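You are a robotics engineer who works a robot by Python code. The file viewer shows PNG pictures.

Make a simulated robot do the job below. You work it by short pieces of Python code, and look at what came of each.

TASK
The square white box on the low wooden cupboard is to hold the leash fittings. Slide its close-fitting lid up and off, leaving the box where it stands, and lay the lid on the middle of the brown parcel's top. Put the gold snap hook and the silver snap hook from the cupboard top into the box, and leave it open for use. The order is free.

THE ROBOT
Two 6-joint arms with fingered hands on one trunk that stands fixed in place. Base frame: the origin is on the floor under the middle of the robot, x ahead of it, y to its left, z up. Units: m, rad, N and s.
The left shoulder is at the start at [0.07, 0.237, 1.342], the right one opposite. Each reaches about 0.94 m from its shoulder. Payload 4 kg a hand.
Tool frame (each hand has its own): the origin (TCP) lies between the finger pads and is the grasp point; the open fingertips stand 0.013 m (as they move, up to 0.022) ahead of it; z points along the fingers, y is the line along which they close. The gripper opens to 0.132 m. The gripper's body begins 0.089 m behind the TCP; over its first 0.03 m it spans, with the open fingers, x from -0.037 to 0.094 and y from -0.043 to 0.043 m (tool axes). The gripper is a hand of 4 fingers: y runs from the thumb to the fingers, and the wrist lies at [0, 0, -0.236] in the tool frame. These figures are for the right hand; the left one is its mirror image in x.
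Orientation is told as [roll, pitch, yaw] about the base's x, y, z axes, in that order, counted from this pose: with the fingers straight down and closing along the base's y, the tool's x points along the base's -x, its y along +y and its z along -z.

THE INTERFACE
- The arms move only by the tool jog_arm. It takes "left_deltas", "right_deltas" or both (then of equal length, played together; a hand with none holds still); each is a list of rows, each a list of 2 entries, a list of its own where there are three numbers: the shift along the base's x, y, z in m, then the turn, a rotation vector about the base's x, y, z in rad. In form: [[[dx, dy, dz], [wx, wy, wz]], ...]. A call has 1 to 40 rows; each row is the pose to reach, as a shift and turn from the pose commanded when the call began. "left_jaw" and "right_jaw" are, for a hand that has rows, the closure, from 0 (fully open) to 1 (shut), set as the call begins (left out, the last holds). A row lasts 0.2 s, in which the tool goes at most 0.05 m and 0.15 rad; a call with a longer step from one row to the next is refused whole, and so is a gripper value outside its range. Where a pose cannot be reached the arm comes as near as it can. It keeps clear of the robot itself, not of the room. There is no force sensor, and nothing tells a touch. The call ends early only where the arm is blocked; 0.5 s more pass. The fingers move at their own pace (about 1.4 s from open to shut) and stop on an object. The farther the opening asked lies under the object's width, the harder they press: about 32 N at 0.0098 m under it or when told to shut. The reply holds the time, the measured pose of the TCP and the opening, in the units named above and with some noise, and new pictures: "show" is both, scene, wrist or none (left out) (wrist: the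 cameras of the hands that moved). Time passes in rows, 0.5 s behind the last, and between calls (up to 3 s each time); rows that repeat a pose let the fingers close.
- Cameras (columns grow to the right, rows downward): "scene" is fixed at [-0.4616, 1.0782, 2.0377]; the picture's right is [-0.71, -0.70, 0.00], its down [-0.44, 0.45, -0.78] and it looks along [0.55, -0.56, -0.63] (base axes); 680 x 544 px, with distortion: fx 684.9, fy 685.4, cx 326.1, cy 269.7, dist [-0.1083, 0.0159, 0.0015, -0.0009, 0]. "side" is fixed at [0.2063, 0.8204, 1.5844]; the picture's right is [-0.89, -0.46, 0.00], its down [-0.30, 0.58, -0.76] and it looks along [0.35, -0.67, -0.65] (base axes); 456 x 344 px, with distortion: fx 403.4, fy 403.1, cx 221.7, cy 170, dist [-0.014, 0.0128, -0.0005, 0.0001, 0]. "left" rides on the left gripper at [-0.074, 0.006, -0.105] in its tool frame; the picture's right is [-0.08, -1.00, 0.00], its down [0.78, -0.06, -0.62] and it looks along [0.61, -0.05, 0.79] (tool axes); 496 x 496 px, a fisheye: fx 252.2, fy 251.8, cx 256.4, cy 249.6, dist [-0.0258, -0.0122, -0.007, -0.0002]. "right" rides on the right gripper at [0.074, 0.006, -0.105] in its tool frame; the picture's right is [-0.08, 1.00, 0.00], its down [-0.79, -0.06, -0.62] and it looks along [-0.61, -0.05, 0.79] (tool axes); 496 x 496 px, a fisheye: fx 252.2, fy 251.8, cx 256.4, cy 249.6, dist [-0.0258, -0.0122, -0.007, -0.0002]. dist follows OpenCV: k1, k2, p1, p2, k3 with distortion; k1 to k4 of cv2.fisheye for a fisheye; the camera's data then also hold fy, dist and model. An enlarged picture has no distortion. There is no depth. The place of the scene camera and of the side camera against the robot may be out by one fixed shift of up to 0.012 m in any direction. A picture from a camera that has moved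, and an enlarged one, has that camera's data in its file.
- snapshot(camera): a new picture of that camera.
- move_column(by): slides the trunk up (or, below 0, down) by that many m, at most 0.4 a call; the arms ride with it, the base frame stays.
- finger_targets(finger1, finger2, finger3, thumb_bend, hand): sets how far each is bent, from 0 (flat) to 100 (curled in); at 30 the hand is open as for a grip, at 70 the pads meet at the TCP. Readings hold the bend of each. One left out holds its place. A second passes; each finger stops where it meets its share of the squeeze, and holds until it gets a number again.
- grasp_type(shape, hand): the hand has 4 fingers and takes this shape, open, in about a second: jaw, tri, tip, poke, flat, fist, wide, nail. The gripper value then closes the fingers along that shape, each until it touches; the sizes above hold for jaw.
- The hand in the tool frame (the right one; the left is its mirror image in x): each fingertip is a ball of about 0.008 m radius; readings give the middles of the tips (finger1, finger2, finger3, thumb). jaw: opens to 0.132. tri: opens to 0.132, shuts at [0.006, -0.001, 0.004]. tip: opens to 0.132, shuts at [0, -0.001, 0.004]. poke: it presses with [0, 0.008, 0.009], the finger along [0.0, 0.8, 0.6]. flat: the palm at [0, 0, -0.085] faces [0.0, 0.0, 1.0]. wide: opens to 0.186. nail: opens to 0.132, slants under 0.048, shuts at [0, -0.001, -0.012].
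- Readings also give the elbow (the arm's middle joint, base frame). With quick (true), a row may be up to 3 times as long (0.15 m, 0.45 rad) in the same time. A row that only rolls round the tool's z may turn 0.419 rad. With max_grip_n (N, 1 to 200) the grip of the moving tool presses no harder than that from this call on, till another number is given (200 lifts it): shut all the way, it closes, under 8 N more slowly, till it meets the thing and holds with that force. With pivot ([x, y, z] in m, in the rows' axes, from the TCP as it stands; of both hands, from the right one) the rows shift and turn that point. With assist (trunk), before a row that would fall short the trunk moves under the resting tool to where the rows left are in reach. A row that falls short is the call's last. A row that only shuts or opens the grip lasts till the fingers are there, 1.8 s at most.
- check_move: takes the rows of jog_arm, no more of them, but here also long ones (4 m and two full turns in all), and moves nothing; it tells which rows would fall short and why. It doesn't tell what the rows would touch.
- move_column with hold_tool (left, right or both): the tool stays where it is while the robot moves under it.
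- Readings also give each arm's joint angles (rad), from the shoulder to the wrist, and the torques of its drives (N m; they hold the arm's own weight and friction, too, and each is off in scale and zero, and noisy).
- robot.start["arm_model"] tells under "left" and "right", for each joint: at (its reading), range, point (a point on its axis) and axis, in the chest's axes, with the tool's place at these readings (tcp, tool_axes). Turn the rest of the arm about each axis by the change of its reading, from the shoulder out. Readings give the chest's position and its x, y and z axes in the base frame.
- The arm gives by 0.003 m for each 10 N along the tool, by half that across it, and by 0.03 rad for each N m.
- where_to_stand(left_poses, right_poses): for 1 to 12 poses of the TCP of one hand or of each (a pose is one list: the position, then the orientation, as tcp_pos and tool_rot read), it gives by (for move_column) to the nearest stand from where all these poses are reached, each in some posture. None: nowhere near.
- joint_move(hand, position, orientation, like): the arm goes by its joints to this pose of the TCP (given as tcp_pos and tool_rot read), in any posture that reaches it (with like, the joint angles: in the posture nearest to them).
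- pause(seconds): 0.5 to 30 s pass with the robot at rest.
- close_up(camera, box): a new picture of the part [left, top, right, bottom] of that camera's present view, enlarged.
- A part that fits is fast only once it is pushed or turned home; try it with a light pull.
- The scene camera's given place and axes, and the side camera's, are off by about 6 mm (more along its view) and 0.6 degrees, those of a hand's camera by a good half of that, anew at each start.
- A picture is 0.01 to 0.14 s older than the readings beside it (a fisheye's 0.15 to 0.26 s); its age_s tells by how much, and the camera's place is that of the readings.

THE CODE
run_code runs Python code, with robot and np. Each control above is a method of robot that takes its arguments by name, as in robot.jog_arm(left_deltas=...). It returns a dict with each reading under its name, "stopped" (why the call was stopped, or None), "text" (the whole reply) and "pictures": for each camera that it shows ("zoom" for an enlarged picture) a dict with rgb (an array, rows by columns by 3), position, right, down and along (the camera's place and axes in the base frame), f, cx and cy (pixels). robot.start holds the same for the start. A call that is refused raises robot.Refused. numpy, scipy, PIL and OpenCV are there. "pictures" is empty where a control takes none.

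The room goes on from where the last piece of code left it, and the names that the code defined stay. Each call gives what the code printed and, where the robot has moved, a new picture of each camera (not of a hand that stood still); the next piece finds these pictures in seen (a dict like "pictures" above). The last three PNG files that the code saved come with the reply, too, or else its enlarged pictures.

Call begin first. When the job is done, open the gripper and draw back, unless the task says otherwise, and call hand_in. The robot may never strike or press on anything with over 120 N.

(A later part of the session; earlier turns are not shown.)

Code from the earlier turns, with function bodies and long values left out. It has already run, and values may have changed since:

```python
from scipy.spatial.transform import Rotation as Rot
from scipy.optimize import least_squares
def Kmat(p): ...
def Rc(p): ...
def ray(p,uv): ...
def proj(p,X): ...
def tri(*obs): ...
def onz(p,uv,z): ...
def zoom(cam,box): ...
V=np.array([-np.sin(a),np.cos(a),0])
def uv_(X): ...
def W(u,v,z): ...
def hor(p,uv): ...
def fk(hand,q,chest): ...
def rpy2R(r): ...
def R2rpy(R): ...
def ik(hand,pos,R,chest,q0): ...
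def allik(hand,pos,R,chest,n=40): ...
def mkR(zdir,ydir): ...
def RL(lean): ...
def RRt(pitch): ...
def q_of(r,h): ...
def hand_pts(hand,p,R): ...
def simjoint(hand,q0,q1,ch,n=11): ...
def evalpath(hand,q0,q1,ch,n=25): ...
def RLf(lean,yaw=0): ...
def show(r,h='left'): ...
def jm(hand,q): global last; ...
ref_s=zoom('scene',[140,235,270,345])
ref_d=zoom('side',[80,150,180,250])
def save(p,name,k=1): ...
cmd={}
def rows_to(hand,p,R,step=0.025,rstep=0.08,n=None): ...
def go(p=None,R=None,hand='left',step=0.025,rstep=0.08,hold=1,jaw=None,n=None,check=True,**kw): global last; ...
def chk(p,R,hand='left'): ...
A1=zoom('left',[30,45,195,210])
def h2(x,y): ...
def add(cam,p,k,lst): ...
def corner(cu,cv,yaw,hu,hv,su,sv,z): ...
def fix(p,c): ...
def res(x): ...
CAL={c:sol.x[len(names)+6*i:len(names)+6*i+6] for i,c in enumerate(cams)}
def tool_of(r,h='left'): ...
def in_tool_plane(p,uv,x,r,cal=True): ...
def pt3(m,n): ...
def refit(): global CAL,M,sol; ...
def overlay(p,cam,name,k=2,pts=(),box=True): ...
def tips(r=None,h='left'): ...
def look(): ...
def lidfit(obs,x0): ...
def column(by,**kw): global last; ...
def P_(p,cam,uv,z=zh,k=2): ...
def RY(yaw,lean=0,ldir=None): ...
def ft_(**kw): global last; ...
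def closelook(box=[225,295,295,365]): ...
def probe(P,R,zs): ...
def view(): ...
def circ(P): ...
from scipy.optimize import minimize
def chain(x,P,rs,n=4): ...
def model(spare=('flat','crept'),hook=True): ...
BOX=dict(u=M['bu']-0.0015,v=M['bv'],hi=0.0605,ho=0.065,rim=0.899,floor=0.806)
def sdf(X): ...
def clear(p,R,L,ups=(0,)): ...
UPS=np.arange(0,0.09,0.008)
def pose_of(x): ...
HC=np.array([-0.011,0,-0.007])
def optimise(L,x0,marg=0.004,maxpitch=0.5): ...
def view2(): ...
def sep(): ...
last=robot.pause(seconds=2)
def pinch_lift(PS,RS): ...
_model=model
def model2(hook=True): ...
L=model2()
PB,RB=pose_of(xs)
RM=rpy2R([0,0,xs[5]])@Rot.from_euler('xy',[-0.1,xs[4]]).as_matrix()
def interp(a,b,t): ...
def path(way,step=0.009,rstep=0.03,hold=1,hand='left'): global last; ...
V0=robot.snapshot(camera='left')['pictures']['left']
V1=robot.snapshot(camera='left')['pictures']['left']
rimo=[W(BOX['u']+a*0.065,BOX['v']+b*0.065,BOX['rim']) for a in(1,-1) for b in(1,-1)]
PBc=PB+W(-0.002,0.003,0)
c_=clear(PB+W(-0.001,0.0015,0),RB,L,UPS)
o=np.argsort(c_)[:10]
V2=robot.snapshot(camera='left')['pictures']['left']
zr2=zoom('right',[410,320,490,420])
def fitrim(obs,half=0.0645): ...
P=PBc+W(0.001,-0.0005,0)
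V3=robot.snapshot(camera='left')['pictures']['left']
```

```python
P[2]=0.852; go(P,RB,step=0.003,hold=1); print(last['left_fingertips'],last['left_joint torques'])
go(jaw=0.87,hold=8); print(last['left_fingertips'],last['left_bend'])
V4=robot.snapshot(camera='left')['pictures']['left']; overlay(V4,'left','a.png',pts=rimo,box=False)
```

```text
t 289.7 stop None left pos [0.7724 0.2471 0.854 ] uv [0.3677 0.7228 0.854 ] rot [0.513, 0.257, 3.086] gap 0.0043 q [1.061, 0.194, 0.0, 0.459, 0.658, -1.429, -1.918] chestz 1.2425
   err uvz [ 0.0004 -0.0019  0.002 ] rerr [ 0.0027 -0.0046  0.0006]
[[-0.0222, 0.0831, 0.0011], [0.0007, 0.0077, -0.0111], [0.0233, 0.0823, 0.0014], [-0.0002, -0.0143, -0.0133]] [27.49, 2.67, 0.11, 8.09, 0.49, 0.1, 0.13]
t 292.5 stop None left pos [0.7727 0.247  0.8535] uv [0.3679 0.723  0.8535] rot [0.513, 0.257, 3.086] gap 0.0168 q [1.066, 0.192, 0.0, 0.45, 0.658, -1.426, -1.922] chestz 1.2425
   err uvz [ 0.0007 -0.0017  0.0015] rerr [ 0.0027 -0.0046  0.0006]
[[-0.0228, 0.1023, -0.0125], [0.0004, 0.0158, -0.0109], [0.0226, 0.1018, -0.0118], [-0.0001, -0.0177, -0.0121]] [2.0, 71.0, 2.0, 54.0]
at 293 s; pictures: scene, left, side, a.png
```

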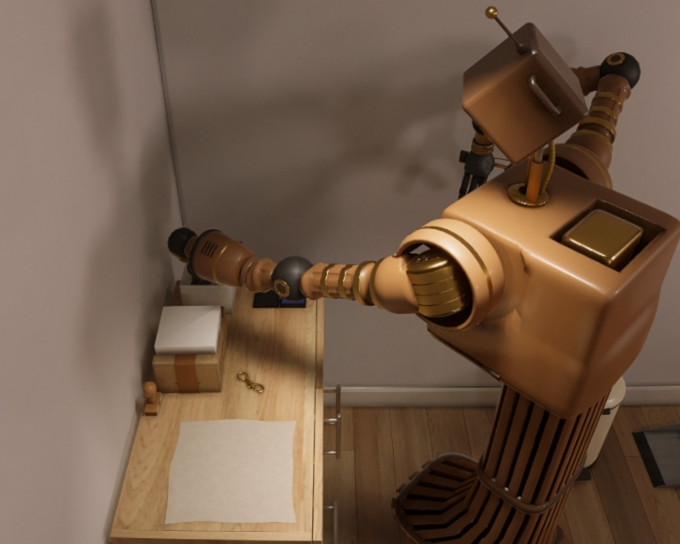

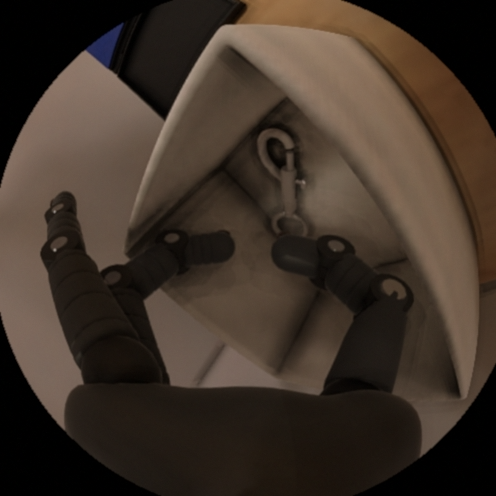

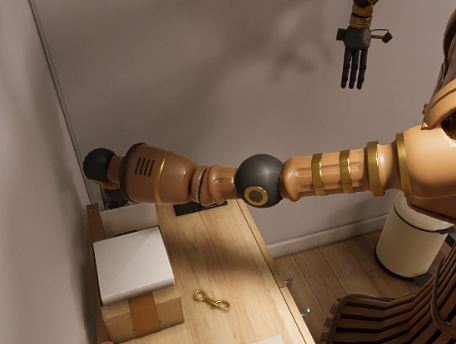

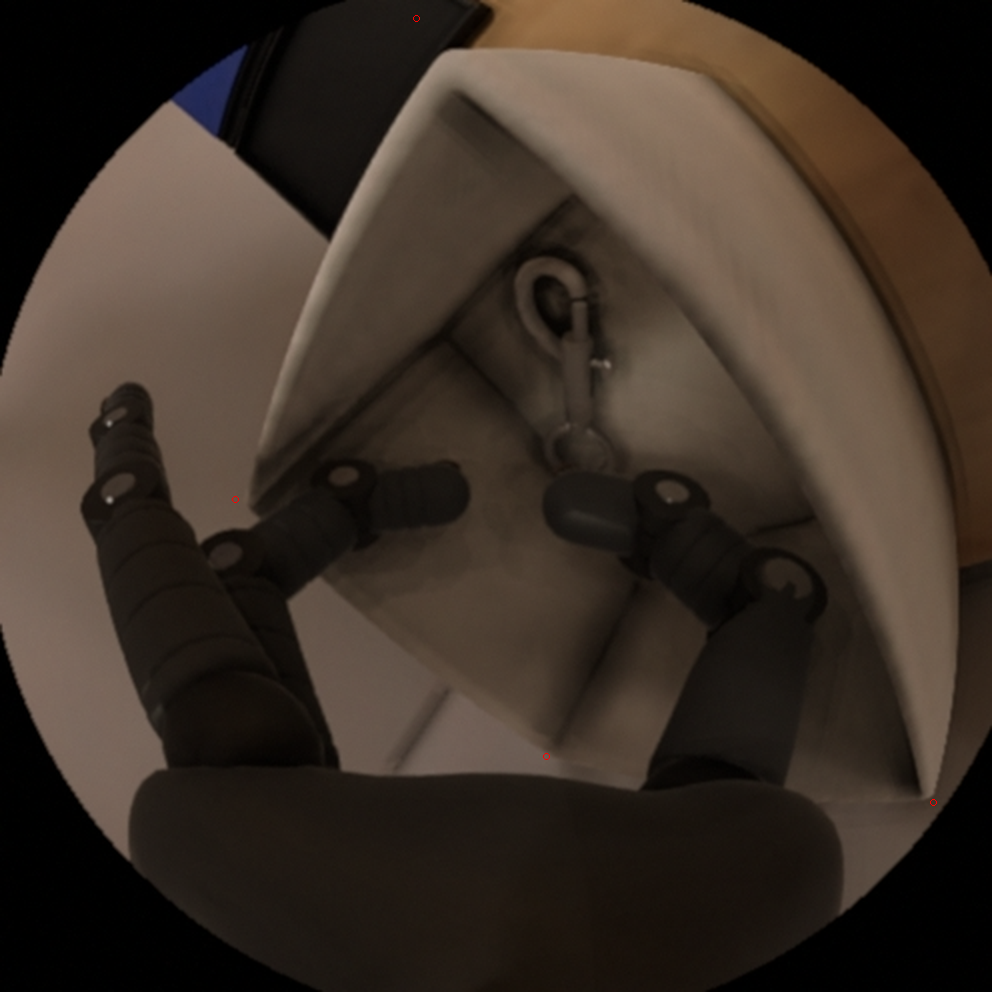

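```python
Pu=P.copy(); Pu[2]=0.925
path([(Pu,RB),(np.array([PB[0]-0.01,PB[1]+0.015,0.95]),RM)],step=0.007,rstep=0.06,hold=2)
V5=robot.snapshot(camera='left')['pictures']['left']; overlay(V5,'left','a.png',pts=rimo,box=False)
path([(np.array([0.66,0.27,0.95]),RM)],step=0.02,hold=0)
column(0.16,hold_tool='left')
RGo=Rot.from_rotvec([-0.06,0,0]).as_matrix()@RY(np.pi-0.05)
way_g=[(np.array([0.54,0.30,0.93]),RM),(np.array([0.45,0.385,0.86]),RGo),(np.array([0.452,0.408,0.83]),RGo)]
q=q_of(last,'left')
for p_,R_ in way_g:
    q,e=ik('left',p_,R_,np.array(last['chest position']),q); print('  ',p_,q.round(2),round(e,4))
L0,_=_model(('flat',),False)
for a_,b_ in zip([tuple(cmd['left'])]+way_g[:-1],way_g):
    print('clear',[round(float(clear(*interp(a_,b_,t),L0).min()),4) for t in np.linspace(0,1,6)])
```

```text
t 296.6 stop None left pos [0.7618 0.2597 0.9512] uv [0.3513 0.7242 0.9512] rot [0.1, 0.25, 3.088] gap 0.0169 q [0.967, 0.087, 0.0, 1.033, 0.182, -1.759, -1.648] chestz 1.2425
t 298.9 stop None left pos [0.6585 0.2691 0.9508] uv [0.2719 0.6573 0.9508] rot [0.1, 0.25, 3.088] gap 0.0169 q [0.681, 0.15, 0.0, 1.576, 0.274, -2.007, -1.571] chestz 1.2425
t 301.9 stop None left pos [0.658  0.2691 0.9505] uv [0.2716 0.657  0.9505] rot [0.1, 0.25, 3.088] gap 0.0169 q [0.496, 0.129, 0.0, 1.389, 0.239, -1.644, -1.639] chestz 1.3997
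   [0.54 0.3  0.93] [ 0.15  0.29  0.    1.79  0.41 -1.68 -1.55] 0.0
   [0.45  0.385 0.86 ] [ 0.02  0.48  0.    1.68  0.54 -1.69 -1.56] 0.0
   [0.452 0.408 0.83 ] [ 0.03  0.49  0.    1.56  0.55 -1.59 -1.62] 0.0
clear [0.0514, 0.0332, 0.0235, 0.0259, 0.0335, 0.043]
clear [0.043, 0.0369, 0.0305, 0.0269, 0.0265, 0.0262]
clear [0.0262, 0.0227, 0.0192, 0.0155, 0.0101, 0.0058]
at 302 s; pictures: scene, right, left, side, a.png
```

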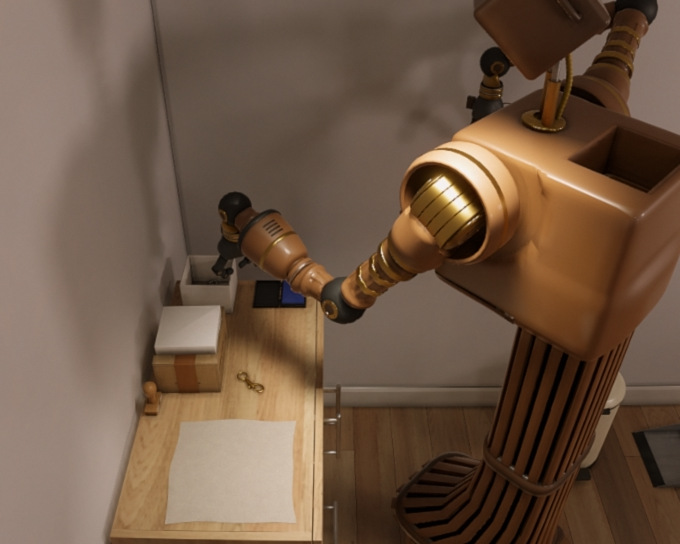

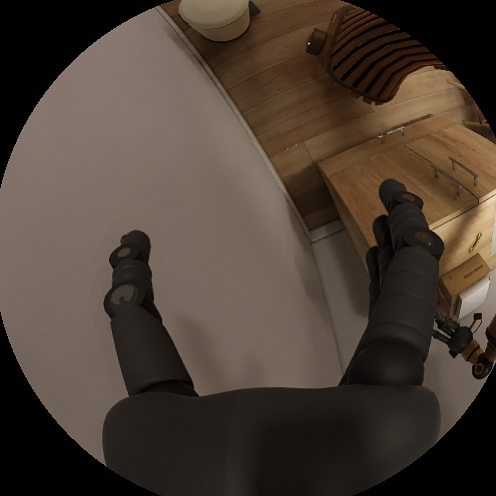

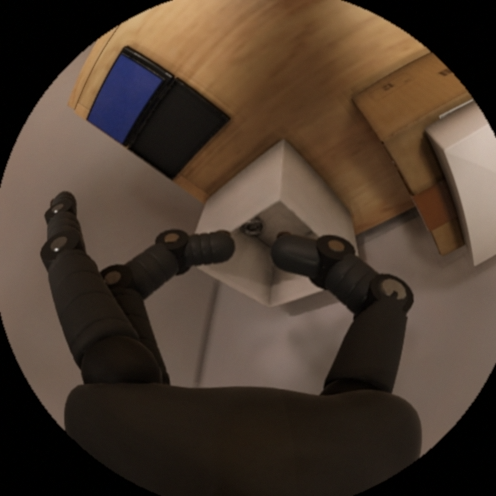

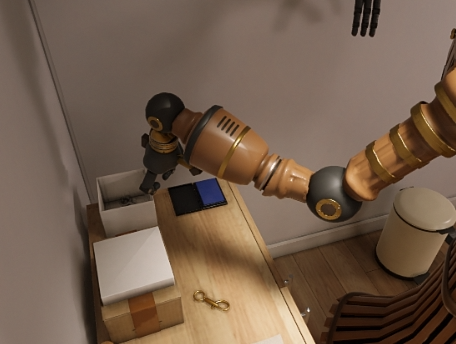

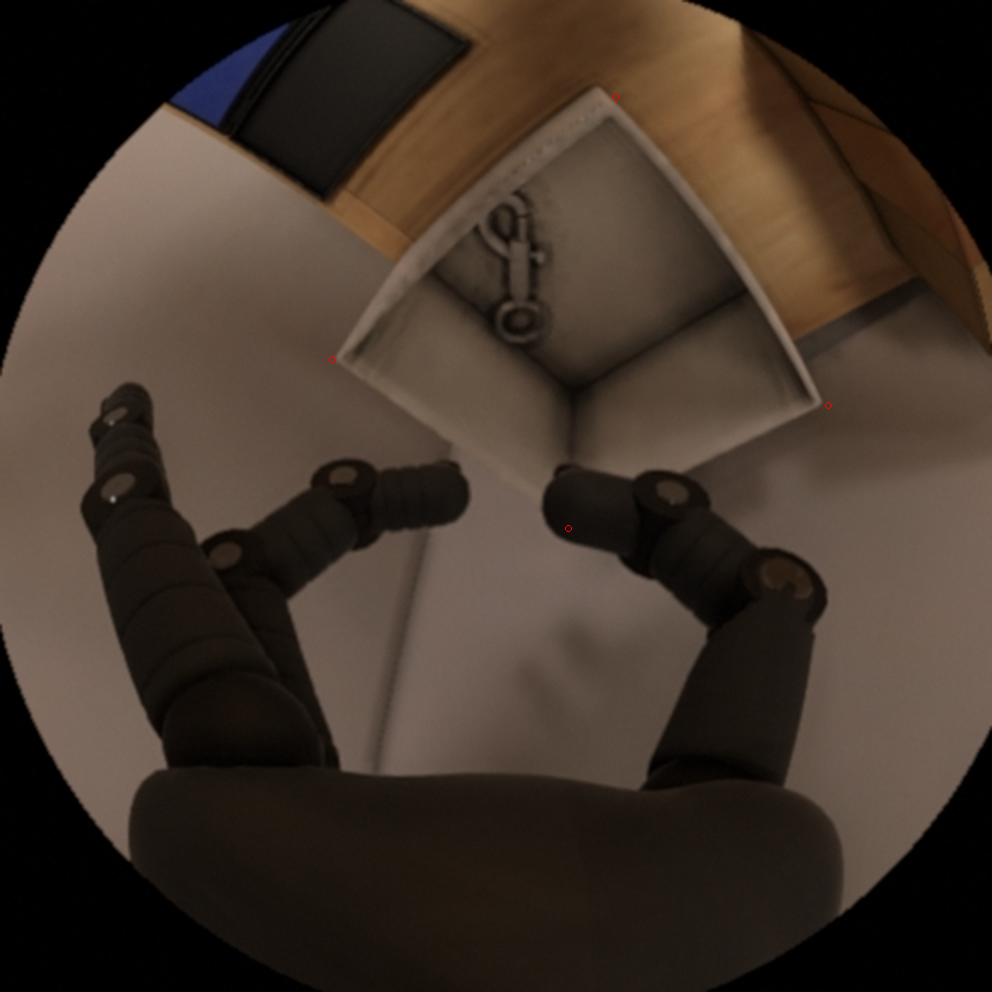

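```python
go(jaw=0.84,hold=3,max_grip_n=30)
path(way_g[:2],step=0.02,rstep=0.06,hold=0)
go(np.array([0.45,0.404,0.83]),RGo,step=0.008,hold=3); print(last['left_fingertips'],last['left_bend'])
Kz=zoom('left',[165,110,345,290]); save(Kz,'a.png',2)
s2=zoom('scene',[185,290,305,410]); save(s2,'b.png',1)
d=zoom('side',[140,200,270,330]); save(d,'c.png',2)
```

```text
t 303.1 stop None left pos [0.6582 0.2691 0.9513] uv [0.2717 0.6571 0.9513] rot [0.1, 0.25, 3.088] gap 0.02 q [0.497, 0.129, 0.0, 1.391, 0.239, -1.644, -1.639] chestz 1.3997
   err uvz [-0.0006 -0.0019  0.0013] rerr [0.0001 0.0026 0.0018]
t 306.9 stop None left pos [0.4478 0.3819 0.8605] uv [0.0435 0.5869 0.8605] rot [0.06, 0.007, 3.09] gap 0.02 q [0.012, 0.48, 0.0, 1.696, 0.543, -1.689, -1.555] chestz 1.4001
t 308.7 stop None left pos [0.4492 0.4024 0.8321] uv [0.0299 0.6023 0.8321] rot [0.06, 0.005, 3.091] gap 0.02 q [0.014, 0.489, 0.0, 1.593, 0.548, -1.604, -1.609] chestz 1.4008
   err uvz [ 0.0006 -0.0017  0.0021] rerr [-0.0002 -0.002  -0.0007]
[[-0.0228, 0.1023, -0.0125], [-0.0003, 0.0174, -0.011], [0.0226, 0.1018, -0.0118], [0.0005, -0.0198, -0.0129]] [1.0, 69.0, 2.0, 53.0]
at 309 s; pictures: scene, left, side, a.png, b.png, c.png
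```

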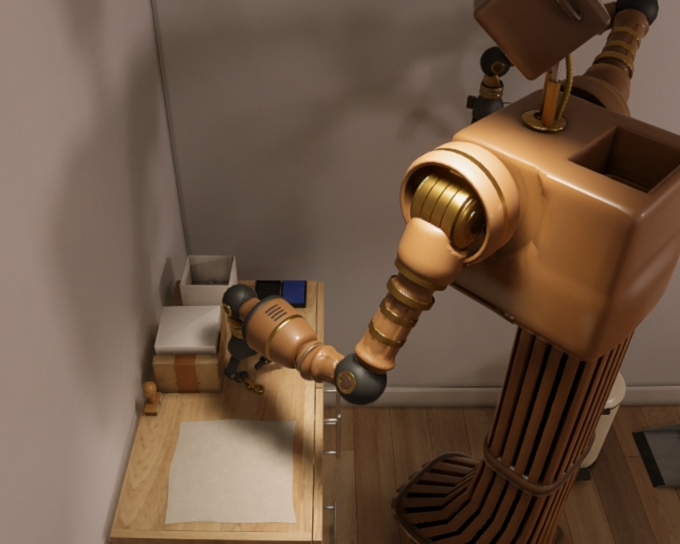

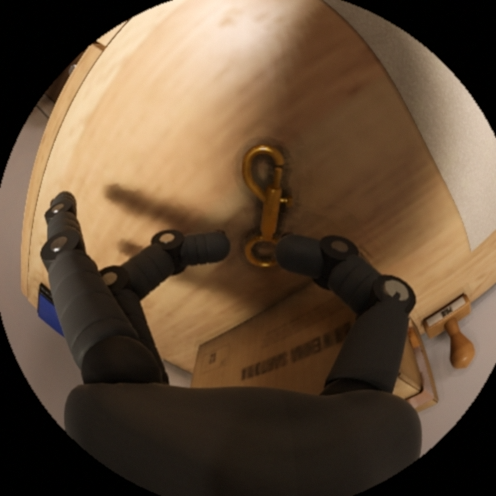

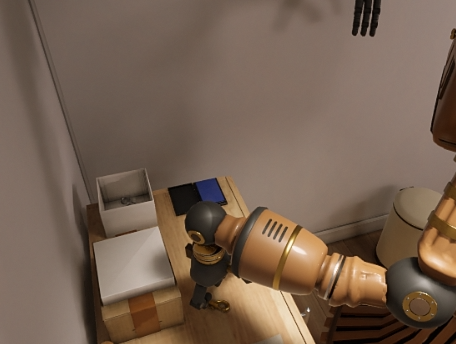

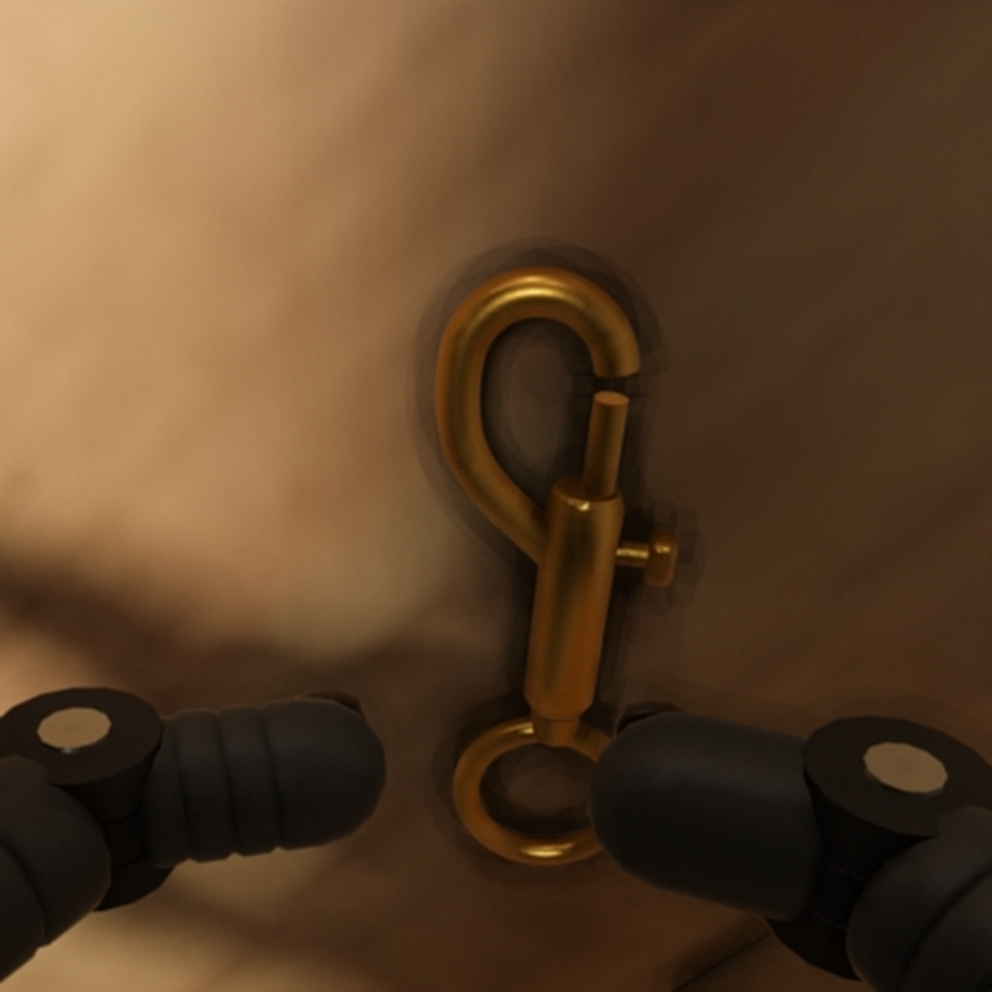

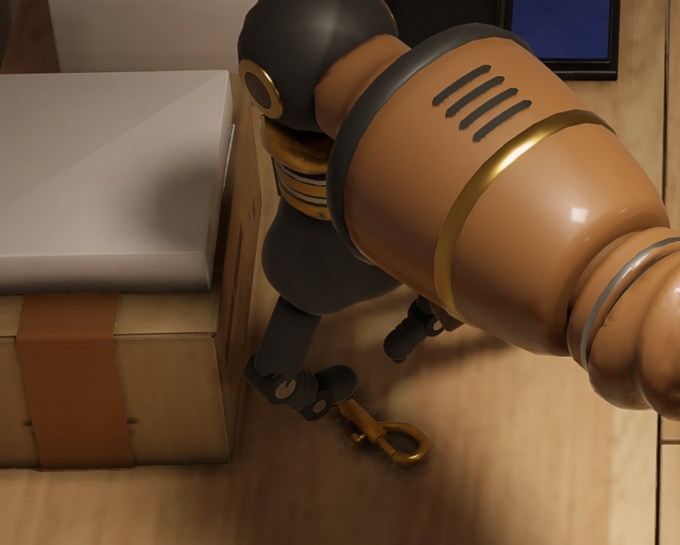

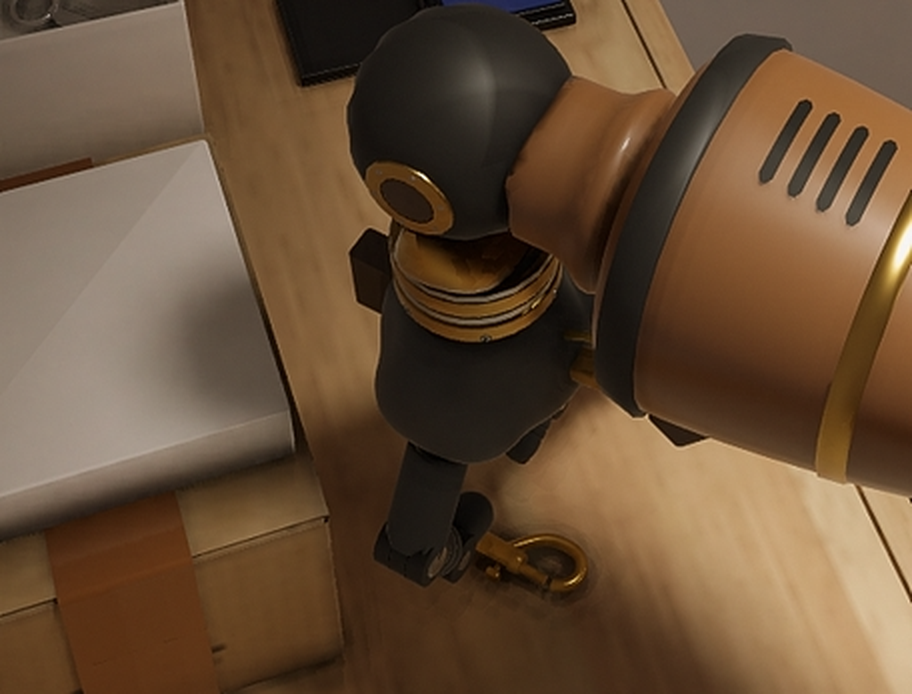

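```python
b0=P_(Kz,'left',(559,705),0.8055); b1=P_(Kz,'left',(588,493),0.8055); kn=P_(Kz,'left',(662,560),0.8055); print(b0,b1,kn)
ax=(b0-b1)/np.linalg.norm(b0-b1); yaw=np.arctan2(ax[1],ax[0]); print('yaw',yaw)
c=b0-ax*0.0105; print('grip at',c)
RS=Rot.from_rotvec(ax*-0.06).as_matrix()@RY(np.pi+yaw)
PS=c-RS@np.array([0,-0.001,-0.008])+np.array([0.0005,0.001,0]); PS[2]=0.812
go(PS,RS,step=0.005,rstep=0.03,hold=1)
PS=probe(PS,RS,[0.802])
Kz=zoom('left',[205,190,305,290]); save(Kz,'a.png',1)
d=zoom('side',[140,220,270,344]); save(d,'c.png',2)
```

```text
[0.4649 0.4104 0.8055] [0.4336 0.4123 0.8055] [0.4421 0.4222 0.8055]
yaw -0.06178737465841016
grip at [0.4544 0.411  0.8055]
t 310.2 stop None left pos [0.4539 0.4071 0.8144] uv [0.0299 0.609  0.8144] rot [0.059, 0.003, 3.083] gap 0.02 q [0.031, 0.473, 0.0, 1.522, 0.534, -1.559, -1.653] chestz 1.4008
   err uvz [ 0.0018 -0.0031  0.0024] rerr [ 0.0008 -0.0031  0.0032]
t 311.4 stop None left pos [0.4517 0.4092 0.8034] uv [0.0269 0.6089 0.8034] rot [0.063, 0.003, 3.084] gap 0.02 q [0.037, 0.463, 0.0, 1.487, 0.524, -1.536, -1.669] chestz 1.4008
   err uvz [-0.0012 -0.0032  0.0014] rerr [-0.0032 -0.0028  0.0042]
      z 0.802 meas 0.8034 tq [11.42, 11.1, 0.23, 7.47, -0.03, 0.02, 0.07] tips [-0.0125 -0.011  -0.0118 -0.0129]
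at 311 s; pictures: scene, left, side, a.png, c.png
```

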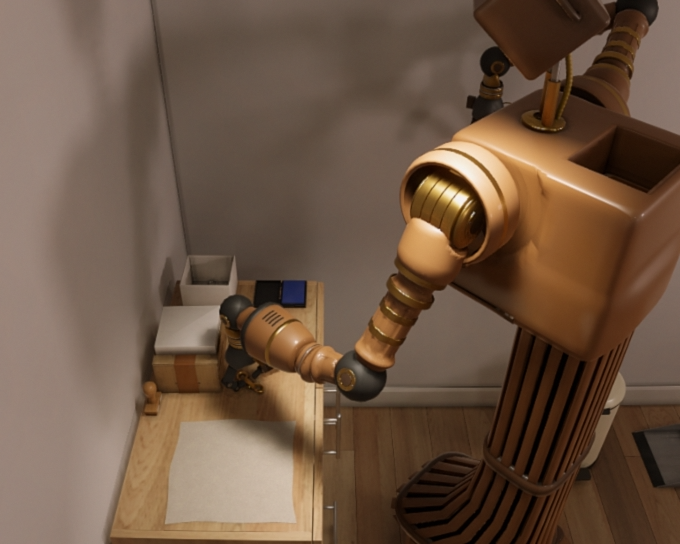

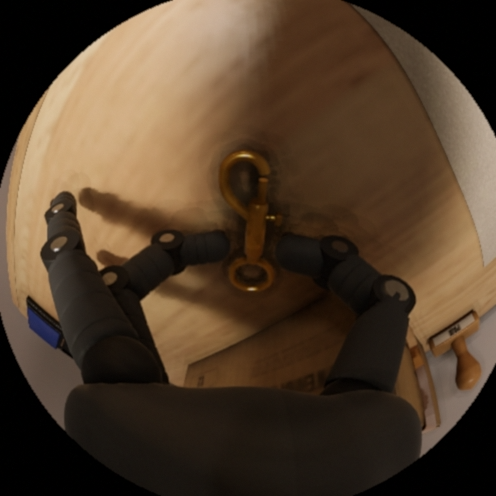

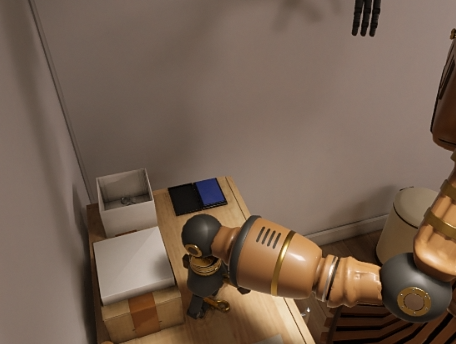

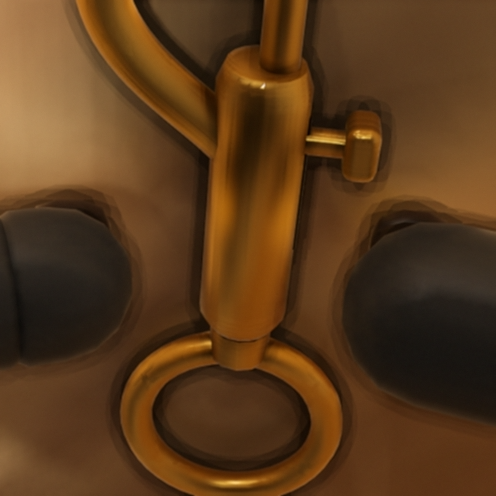

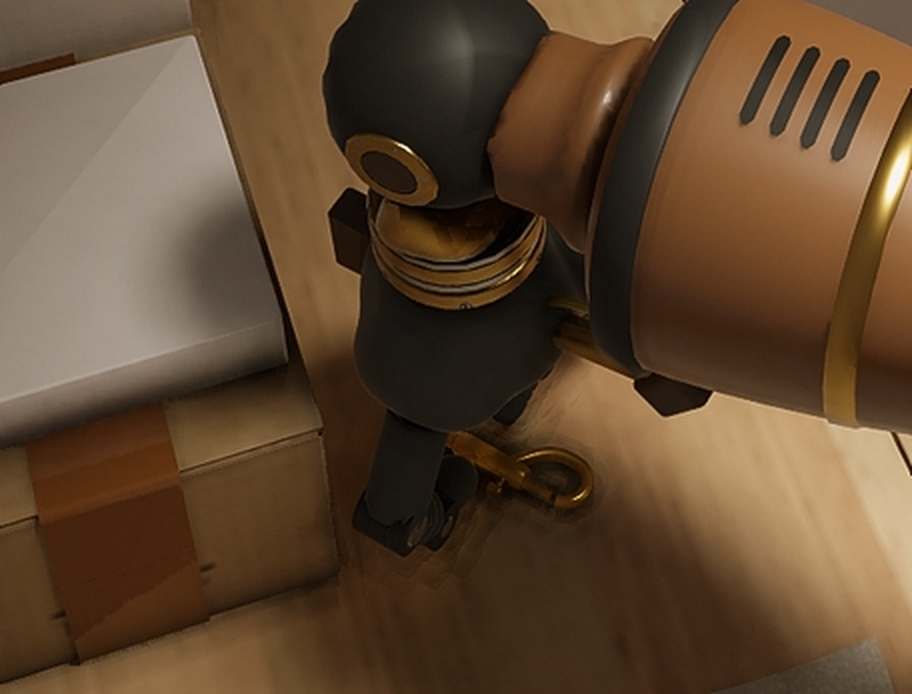

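```python
PS=PS+np.array([0.0002,0.001,0]); PS=probe(PS,RS,[0.7945])
Kz=zoom('left',[205,190,305,290]); save(Kz,'c.png',1)
ok=pinch_lift(PS,RS); print(ok)
s2,Kz=closelook([205,335,285,410])
```

```text
t 312.5 stop None left pos [0.4541 0.4096 0.799 ] uv [0.0283 0.6109 0.799 ] rot [0.059, 0.003, 3.084] gap 0.0205 q [0.04, 0.456, 0.0, 1.468, 0.513, -1.52, -1.677] chestz 1.4008
   err uvz [ 0.0008 -0.002   0.0045] rerr [ 0.0008 -0.0031  0.0042]
      z 0.7945 meas 0.799 tq [11.46, 9.58, -0.2, 6.9, -0.07, 0.11, 0.09] tips [-0.0125 -0.011  -0.0118 -0.0126]
t 314.2 stop None left pos [0.4537 0.4089 0.7973] uv [0.0285 0.6101 0.7973] rot [0.062, 0.004, 3.084] gap 0.0052 q [0.04, 0.456, 0.0, 1.466, 0.518, -1.52, -1.677] chestz 1.4008
   err uvz [ 0.001  -0.0028  0.0028] rerr [-0.0022 -0.0039  0.0042]
[[-0.0228, 0.092, -0.0032], [0.0003, 0.0085, -0.0113], [0.0224, 0.0921, -0.0037], [0.0003, -0.0126, -0.0121]] [12.0, 74.0, 12.0, 90.0]
t 314.7 stop None left pos [0.4523 0.409  0.7981] uv [0.0274 0.6092 0.7981] rot [0.065, 0.003, 3.084] gap 0.0048 q [0.037, 0.461, 0.0, 1.475, 0.524, -1.524, -1.676] chestz 1.4007
   err uvz [-0.0001 -0.0037  0.0006] rerr [-0.0052 -0.0027  0.0042]
    [[-0.023, 0.0899, -0.0021], [0.0003, 0.0085, -0.0113], [0.0229, 0.089, -0.0023], [0.0003, -0.0126, -0.0121]] [14.0, 74.0, 16.0, 90.0]
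t 315.2 stop None left pos [0.4531 0.4102 0.8016] uv [0.0271 0.6106 0.8016] rot [0.062, 0.003, 3.086] gap 0.0048 q [0.04, 0.463, 0.0, 1.478, 0.524, -1.529, -1.674] chestz 1.4007
   err uvz [-0.0004 -0.0023  0.0021] rerr [-0.0022 -0.0029  0.0062]
    [[-0.0231, 0.0884, -0.0008], [0.0003, 0.0085, -0.0113], [0.0229, 0.0861, 0.0006], [0.0003, -0.0126, -0.0121]] [16.0, 74.0, 18.0, 90.0]
t 315.9 stop None left pos [0.4533 0.4084 0.8031] uv [0.0286 0.6095 0.8031] rot [0.061, 0.004, 3.083] gap 0.0048 q [0.037, 0.463, 0.0, 1.487, 0.524, -1.534, -1.669] chestz 1.4008
   err uvz [ 0.001  -0.0035  0.0016] rerr [-0.0012 -0.0039  0.0032]
    [[-0.0232, 0.0844, 0.0013], [0.0003, 0.0085, -0.0113], [0.0227, 0.0828, 0.0015], [0.0003, -0.0126, -0.0121]] [21.0, 74.0, 21.0, 90.0]
t 316.4 stop None left pos [0.4535 0.41   0.8052] uv [0.0276 0.6107 0.8052] rot [0.06, 0.004, 3.083] gap 0.0048 q [0.037, 0.468, 0.0, 1.494, 0.529, -1.539, -1.665] chestz 1.4007
   err uvz [ 0.     -0.0022  0.0007] rerr [-0.0002 -0.004   0.0032]
    [[-0.0231, 0.0835, 0.0004], [0.0003, 0.0085, -0.0113], [0.0227, 0.0819, 0.002], [0.0003, -0.0126, -0.0121]] [22.0, 74.0, 22.0, 90.0]
t 319.3 stop None left pos [0.4532 0.4093 0.8198] uv [0.0278 0.61   0.8198] rot [0.06, 0.004, 3.083] gap 0.0048 q [0.033, 0.485, 0.0, 1.534, 0.545, -1.573, -1.646] chestz 1.4008
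   err uvz [ 0.0003 -0.0029  0.0013] rerr [-0.0002 -0.004   0.0032]
    [[-0.0231, 0.0835, 0.0004], [0.0003, 0.0085, -0.0113], [0.0227, 0.0819, 0.002], [0.0003, -0.0126, -0.0121]] [22.0, 74.0, 22.0, 90.0]
True
at 319 s; pictures: scene, left, side, c.png, a.png, b.png
```

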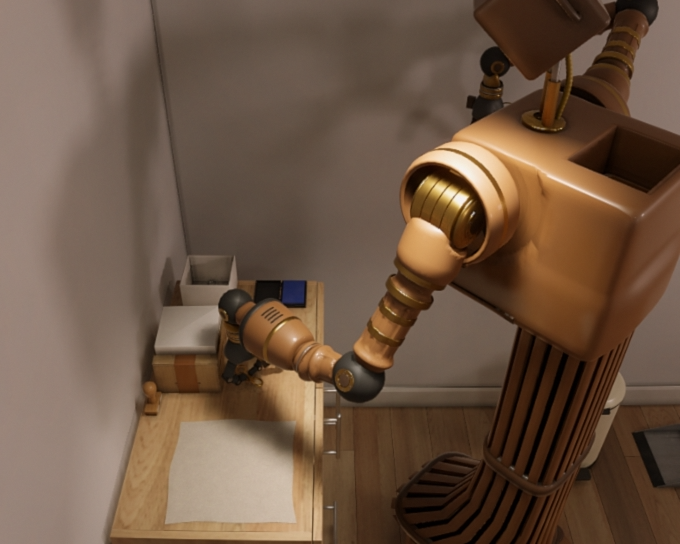

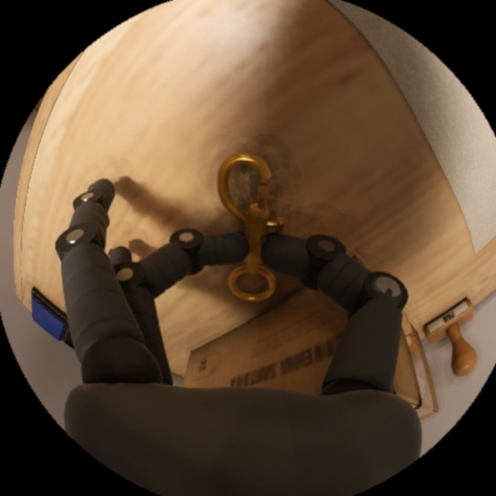

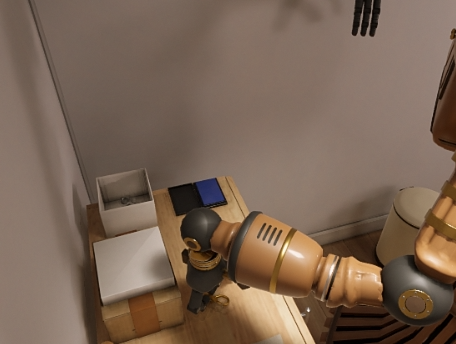

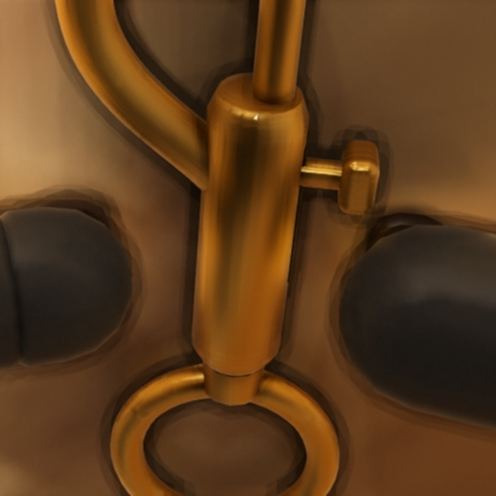

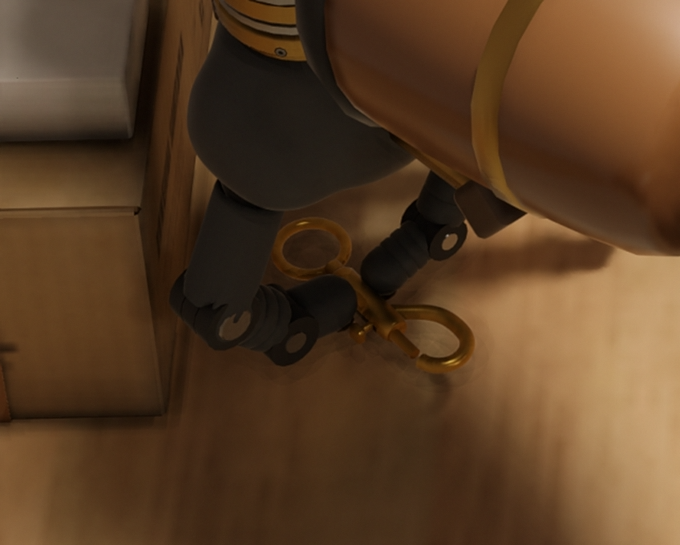

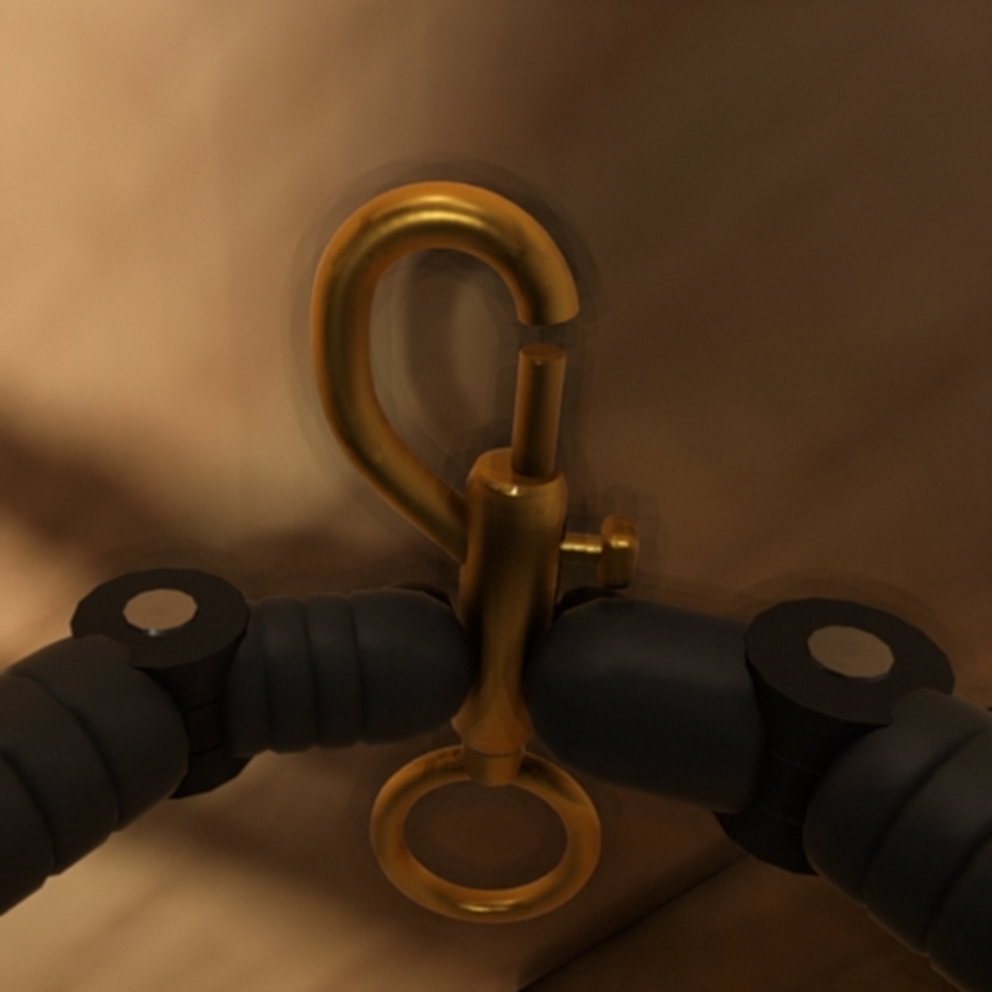

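```python
print('silver',P_(V5,'left',(521,321),0.809),P_(V5,'left',(505,218),0.809),P_(V4,'left',(580,450),0.809),P_(V4,'left',(548,292),0.809))
BOX.update(u=0.3405,v=0.743,rim=0.898)
def optimise2(L,x0,ymin,marg=0.004):
    def f(x): p,R=pose_of(x); return (p+R@HC)[2]*100
    def g(x):
        p,R=pose_of(x); w=p-R[:,2]*0.236
        e1=p+R@np.array([-0.035,0.0,-0.007]); e2=p+R@np.array([0.028,-0.002,-0.007])
        return np.r_[(clear(p,R,L,UPS)-marg)*100,(0.67-np.linalg.norm(w[:2]-[0.07,0.237]))*100,(e1[1]-ymin)*100,(e2[1]-ymin)*100]
    s=minimize(f,x0,constraints=[dict(type='ineq',fun=g)],method='SLSQP',bounds=[(0.30,0.38),(0.70,0.79),(0.8,0.95),(-1.0,1.0),(-0.5,0.5),(-7,7)],options=dict(maxiter=200))
    return s.x,f(s.x)/100,g(s.x).min()/100
SOL={}
for ymin in[0.255,0.265,0.275,0.282]:
    best=[]
    for r0 in(-0.5,-0.2,0.0,0.3):
        for y0 in(-200,-183,-165):
            x,fz,gm=optimise2(L,[0.345,0.74,0.9,r0,0.25,np.radians(y0)],ymin)
            if gm>-0.0005: best.append((fz,x))
    best.sort(key=lambda t:t[0]); SOL[ymin]=best[0][1]
    for fz,x in best[:2]: print(ymin,'over floor',round(fz-0.811,4),x[:3],np.degrees(x[3:]).round(1),pose_of(x)[0])
```

```text
silver [0.8045 0.2488 0.809 ] [0.7459 0.2413 0.809 ] [0.8055 0.2491 0.809 ] [0.7453 0.2401 0.809 ]
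0.255 over floor 0.0482 [0.364  0.7246 0.8558] [ -30.9   13.3 -180.7] [0.7711 0.251  0.8558]
0.255 over floor 0.0482 [0.364  0.7246 0.8558] [ -30.9   13.3 -180.7] [0.7711 0.251  0.8558]
0.265 over floor 0.052 [0.3569 0.7305 0.8604] [ -33.9   15.5 -181.6] [0.7702 0.2601 0.8604]
0.265 over floor 0.052 [0.3569 0.7305 0.8604] [ -33.9   15.5 -181.6] [0.7702 0.2601 0.8604]
0.275 over floor 0.0491 [0.3162 0.761  0.8539] [-34.4  -2.3 352.2] [0.7633 0.3106 0.8539]
0.275 over floor 0.066 [0.3279 0.7339 0.8748] [ -10.8   22.5 -208.2] [0.7523 0.2832 0.8748]
0.282 over floor 0.0736 [0.3266 0.7402 0.8831] [ -12.7   25.3 -205.2] [0.7559 0.2885 0.8831]
0.282 over floor 0.0736 [0.3266 0.7402 0.8831] [ -12.7   25.3 -205.2] [0.7559 0.2885 0.8831]
at 319 s; pictures: none, as the robot has not moved
```

```python
obs=[('left',V0,(428,545)),('left',V0,(380,770)),('left',V2,(497,612)),('left',V2,(392,768)),('left',A1,(463,787)),('left',A1,(327,988)),('scene',ref_s,(502,170)),('scene',ref_s,(480,5)),('side',ref_d,(186,365)),('side',ref_d,(75,0))]
A=[];b=[]
for cam,p,uv in obs:
    o,dd=ray(fix(p,CAL[cam]),h2(*uv)); n=np.array([-dd[1],dd[0]]); n/=np.linalg.norm(n); A.append(n); b.append(n@o[:2])
A=np.array(A); b=np.array(b); xy=np.linalg.lstsq(A,b,rcond=None)[0]; print('room corner',uv_([xy[0],xy[1],0]),A@xy-b)
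for uv in[(800,342),(918,277)]: print('cupboard back edge',uv_(P_(V5,'left',uv,0.8015)))
xg,fz,gm=optimise2(L,[0.3162,0.761,0.854,np.radians(-34),np.radians(-2),np.radians(-8)],0.285); print(xg[:3],np.degrees(xg[3:]),fz-0.811,gm)
PB2,RB2=pose_of(xg); X=PB2+L[:,:3]@RB2.T; print('max v',(X@V+L[:,3]).max(),'wrist',PB2-0.236*RB2[:,2])
c_=clear(PB2,RB2,L,UPS); o=np.argsort(c_)[:8]; print(np.c_[L[o],c_[o]])
def Rt(yawdeg,roll=-0.06,pitch=0): return rpy2R([0,0,np.radians(yawdeg)])@Rot.from_euler('xy',[roll,pitch]).as_matrix()
PT=W(0.12,0.55,0.84); yg=np.degrees(xg[5])
RM2=Rt(yg,-0.25,-0.22)
wayA=[(W(0.06,0.575,0.835),RS),(PT,RS)]
wayB=[(PT,Rt(-125)),(PT,Rt(-65)),(PT,Rt(yg))]
wayC=[(W(0.22,0.57,0.89),Rt(yg,-0.15,-0.1)),(W(0.27,0.60,0.94),RM2),(W(0.325,0.735,0.94),RM2)]
wayD=[(np.array([PB2[0],PB2[1],0.92]),RB2),(PB2,RB2)]
for cz in[1.40,1.36,1.24]:
    q=q_of(last,'left'); print('chest',cz)
    for p_,R_ in wayA+wayB+wayC+wayD:
        q,e=ik('left',p_,R_,np.array([0.0006,-0.0009,cz]),q); print('  ',p_,q.round(2),round(e,4))
allw=[tuple(cmd['left'])]+wayA+wayB+wayC+wayD
for a_,b_ in zip(allw[:-1],allw[1:]): print('clear',[round(float(clear(*interp(a_,b_,t),L).min()),4) for t in np.linspace(0,1,6)])
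```

```text
room corner [0.6377 0.8673 0.    ] [-0.0006 -0.0015  0.0004  0.001   0.0007 -0.0001  0.0001  0.0006 -0.0003
 -0.0005]
cupboard back edge [0.2728 0.8541 0.8015]
cupboard back edge [0.181  0.8528 0.8015]
[0.3162 0.761  0.8539] [-34.4241  -2.2585  -7.8414] 0.049126730446891975 -4.271223494681231e-09
max v 0.8460000026923082 wrist [0.7375 0.1794 1.0484]
[[-0.023   0.073  -0.017   0.0094  0.004 ]
 [-0.023   0.104  -0.01    0.009   0.004 ]
 [ 0.003  -0.0341 -0.085   0.0124  0.004 ]
 [ 0.035   0.007  -0.007   0.003   0.004 ]
 [ 0.027  -0.033  -0.098   0.013   0.004 ]
 [-0.023   0.075  -0.013   0.0093  0.0041]
 [ 0.003  -0.0413 -0.072   0.0123  0.0043]
 [ 0.023   0.073  -0.017   0.0094  0.005 ]]
chest 1.4
   [0.4509 0.3618 0.835 ] [ 0.02  0.39  0.    1.64  0.46 -1.66 -1.6 ] 0.0
   [0.4753 0.3016 0.84  ] [ 0.09  0.22  0.    1.63  0.28 -1.72 -1.61] 0.0
   [0.4753 0.3016 0.84  ] [ 0.06  0.21  0.    1.67  0.25 -1.68 -0.58] 0.0
   [0.4753 0.3016 0.84  ] [ 0.05  0.17  0.    1.69  0.15 -1.68  0.45] 0.0
   [0.4753 0.3016 0.84  ] [ 0.08  0.14  0.    1.65  0.09 -1.73  1.44] 0.0
   [0.5599 0.2446 0.89  ] [ 0.26 -0.06  0.    1.57 -0.2  -1.72  1.41] 0.0
   [0.6164 0.2301 0.94  ] [ 0.36 -0.14  0.    1.54 -0.36 -1.65  1.42] 0.0
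   [0.751 0.286 0.94 ] [ 0.81 -0.    0.    0.82 -0.22 -1.38  1.48] 0.0
   [0.7633 0.3106 0.92  ] [ 1.07 -0.07  0.    0.18 -0.67 -1.18  1.73] 0.0171
   [0.7633 0.3106 0.8539] [ 0.98 -0.06  0.    0.18 -0.68 -1.04  1.78] 0.0375
chest 1.36
   [0.4509 0.3618 0.835 ] [ 0.03  0.44  0.    1.74  0.51 -1.75 -1.55] 0.0
   [0.4753 0.3016 0.84  ] [ 0.11  0.24  0.    1.73  0.31 -1.83 -1.58] 0.0
   [0.4753 0.3016 0.84  ] [ 0.07  0.23  0.    1.77  0.27 -1.79 -0.55] 0.0
   [0.4753 0.3016 0.84  ] [ 0.07  0.19  0.    1.79  0.17 -1.8   0.47] 0.0
   [0.4753 0.3016 0.84  ] [ 0.1   0.16  0.    1.75  0.1  -1.84  1.45] 0.0
   [0.5599 0.2446 0.89  ] [ 0.29 -0.06  0.    1.66 -0.2  -1.82  1.39] 0.0
   [0.6164 0.2301 0.94  ] [ 0.4  -0.15  0.    1.61 -0.37 -1.75  1.39] 0.0
   [0.751 0.286 0.94 ] [ 0.81 -0.    0.    0.93 -0.22 -1.49  1.45] 0.0
   [0.7633 0.3106 0.92  ] [ 1.13 -0.08  0.    0.18 -0.66 -1.26  1.7 ] 0.007
   [0.7633 0.3106 0.8539] [ 1.04 -0.07  0.    0.18 -0.67 -1.12  1.75] 0.0246
chest 1.24
   [0.4509 0.3618 0.835 ] [ 0.12  0.58  0.    1.97  0.71 -2.   -1.37] 0.0
   [0.4753 0.3016 0.84  ] [ 0.15  0.4   0.    1.99  0.57 -2.01 -1.4 ] 0.0203
   [0.4753 0.3016 0.84  ] [ 0.14  0.37  0.    2.02  0.49 -2.01 -0.4 ] 0.0149
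   [0.4753 0.3016 0.84  ] [ 0.12  0.33  0.    2.04  0.38 -2.01  0.6 ] 0.0195
   [0.4753 0.3016 0.84  ] [ 0.12  0.31  0.    2.03  0.35 -2.01  1.58] 0.0295
   [0.5599 0.2446 0.89  ] [ 0.37 -0.13  0.    1.87 -0.34 -2.01  1.29] 0.024
   [0.6164 0.2301 0.94  ] [ 0.55 -0.18  0.    1.75 -0.45 -2.01  1.28] 0.0047
   [0.751 0.286 0.94 ] [ 0.91 -0.    0.    1.11 -0.22 -1.76  1.39] 0.0
   [0.7633 0.3106 0.92  ] [ 1.05 -0.09  0.    0.68 -0.64 -1.63  1.45] 0.0
   [0.7633 0.3106 0.8539] [ 1.07 -0.08  0.    0.45 -0.64 -1.46  1.57] 0.0
clear [0.0004, 0.0085, 0.0121, 0.0154, 0.0187, 0.022]
clear [0.022, 0.023, 0.024, 0.025, 0.026, 0.027]
clear [0.027, 0.027, 0.027, 0.027, 0.027, 0.027]
clear [0.027, 0.027, 0.027, 0.0242, 0.0148, 0.0098]
clear [0.0098, 0.0093, 0.0104, 0.0091, 0.0119, 0.0188]
clear [0.0188, 0.0153, 0.0119, 0.0085, 0.0052, 0.0019]
clear [0.0019, -0.0018, 0.0076, 0.0194, 0.0253, 0.0282]
clear [0.0282, 0.0232, 0.0307, 0.0395, 0.0353, 0.019]
clear [0.019, 0.0157, 0.0125, 0.0095, 0.0067, 0.004]
clear [0.004, 0.004, 0.004, 0.004, 0.004, 0.004]
at 319 s; pictures: none, as the robot has not moved
```

```python
PT=W(0.12,0.532,0.838)
wayA=[(W(0.05,0.57,0.833),RS),(PT,RS)]
wayB=[(PT,Rt(-125)),(PT,Rt(-65)),(PT,Rt(yg))]
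wayC=[(W(0.20,0.535,0.865),Rt(yg,-0.1,-0.05)),(W(0.27,0.565,0.945),RM2),(W(0.325,0.735,0.945),RM2)]
allw=[tuple(cmd['left'])]+wayA+wayB+wayC+wayD
for a_,b_ in zip(allw[:-1],allw[1:]): print('clear',[round(float(clear(*interp(a_,b_,t),L).min()),4) for t in np.linspace(0,1,6)])
path(wayA,step=0.008,hold=0); print(last['left_finger_gap'])
assert last['left_finger_gap']>0.002
path(wayB,rstep=0.085,hold=1); print(last['left_fingertips'],last['left_bend'])
Kz=zoom('left',[165,130,345,310]); save(Kz,'b.png',1)
```

```text
clear [0.0004, 0.0084, 0.0113, 0.0142, 0.0171, 0.02]
clear [0.02, 0.021, 0.022, 0.023, 0.024, 0.025]
clear [0.025, 0.025, 0.025, 0.025, 0.025, 0.025]
clear [0.025, 0.025, 0.025, 0.025, 0.025, 0.025]
clear [0.025, 0.025, 0.025, 0.025, 0.025, 0.025]
clear [0.025, 0.0308, 0.0361, 0.0357, 0.0354, 0.035]
clear [0.035, 0.0302, 0.0256, 0.0271, 0.0408, 0.0593]
clear [0.0593, 0.0359, 0.0341, 0.0423, 0.0411, 0.019]
clear [0.019, 0.0157, 0.0125, 0.0095, 0.0067, 0.004]
clear [0.004, 0.004, 0.004, 0.004, 0.004, 0.004]
t 323.1 stop None left pos [0.4606 0.2853 0.8405] uv [0.1212 0.5281 0.8405] rot [0.06, 0.004, 3.083] gap 0.0048 q [0.049, 0.185, 0.0, 1.691, 0.248, -1.737, -1.597] chestz 1.4008
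0.0048
t 331.1 stop None left pos [0.4608 0.2853 0.8402] uv [0.1213 0.5282 0.8402] rot [0.058, -0.001, -0.133] gap 0.0048 q [0.044, 0.106, 0.0, 1.707, 0.052, -1.742, 1.442] chestz 1.4008
[[-0.0231, 0.0835, 0.0004], [0.0003, 0.0085, -0.0113], [0.0227, 0.0819, 0.002], [0.0003, -0.0126, -0.0121]] [22.0, 74.0, 22.0, 90.0]
at 331 s; pictures: scene, left, side, b.png
```

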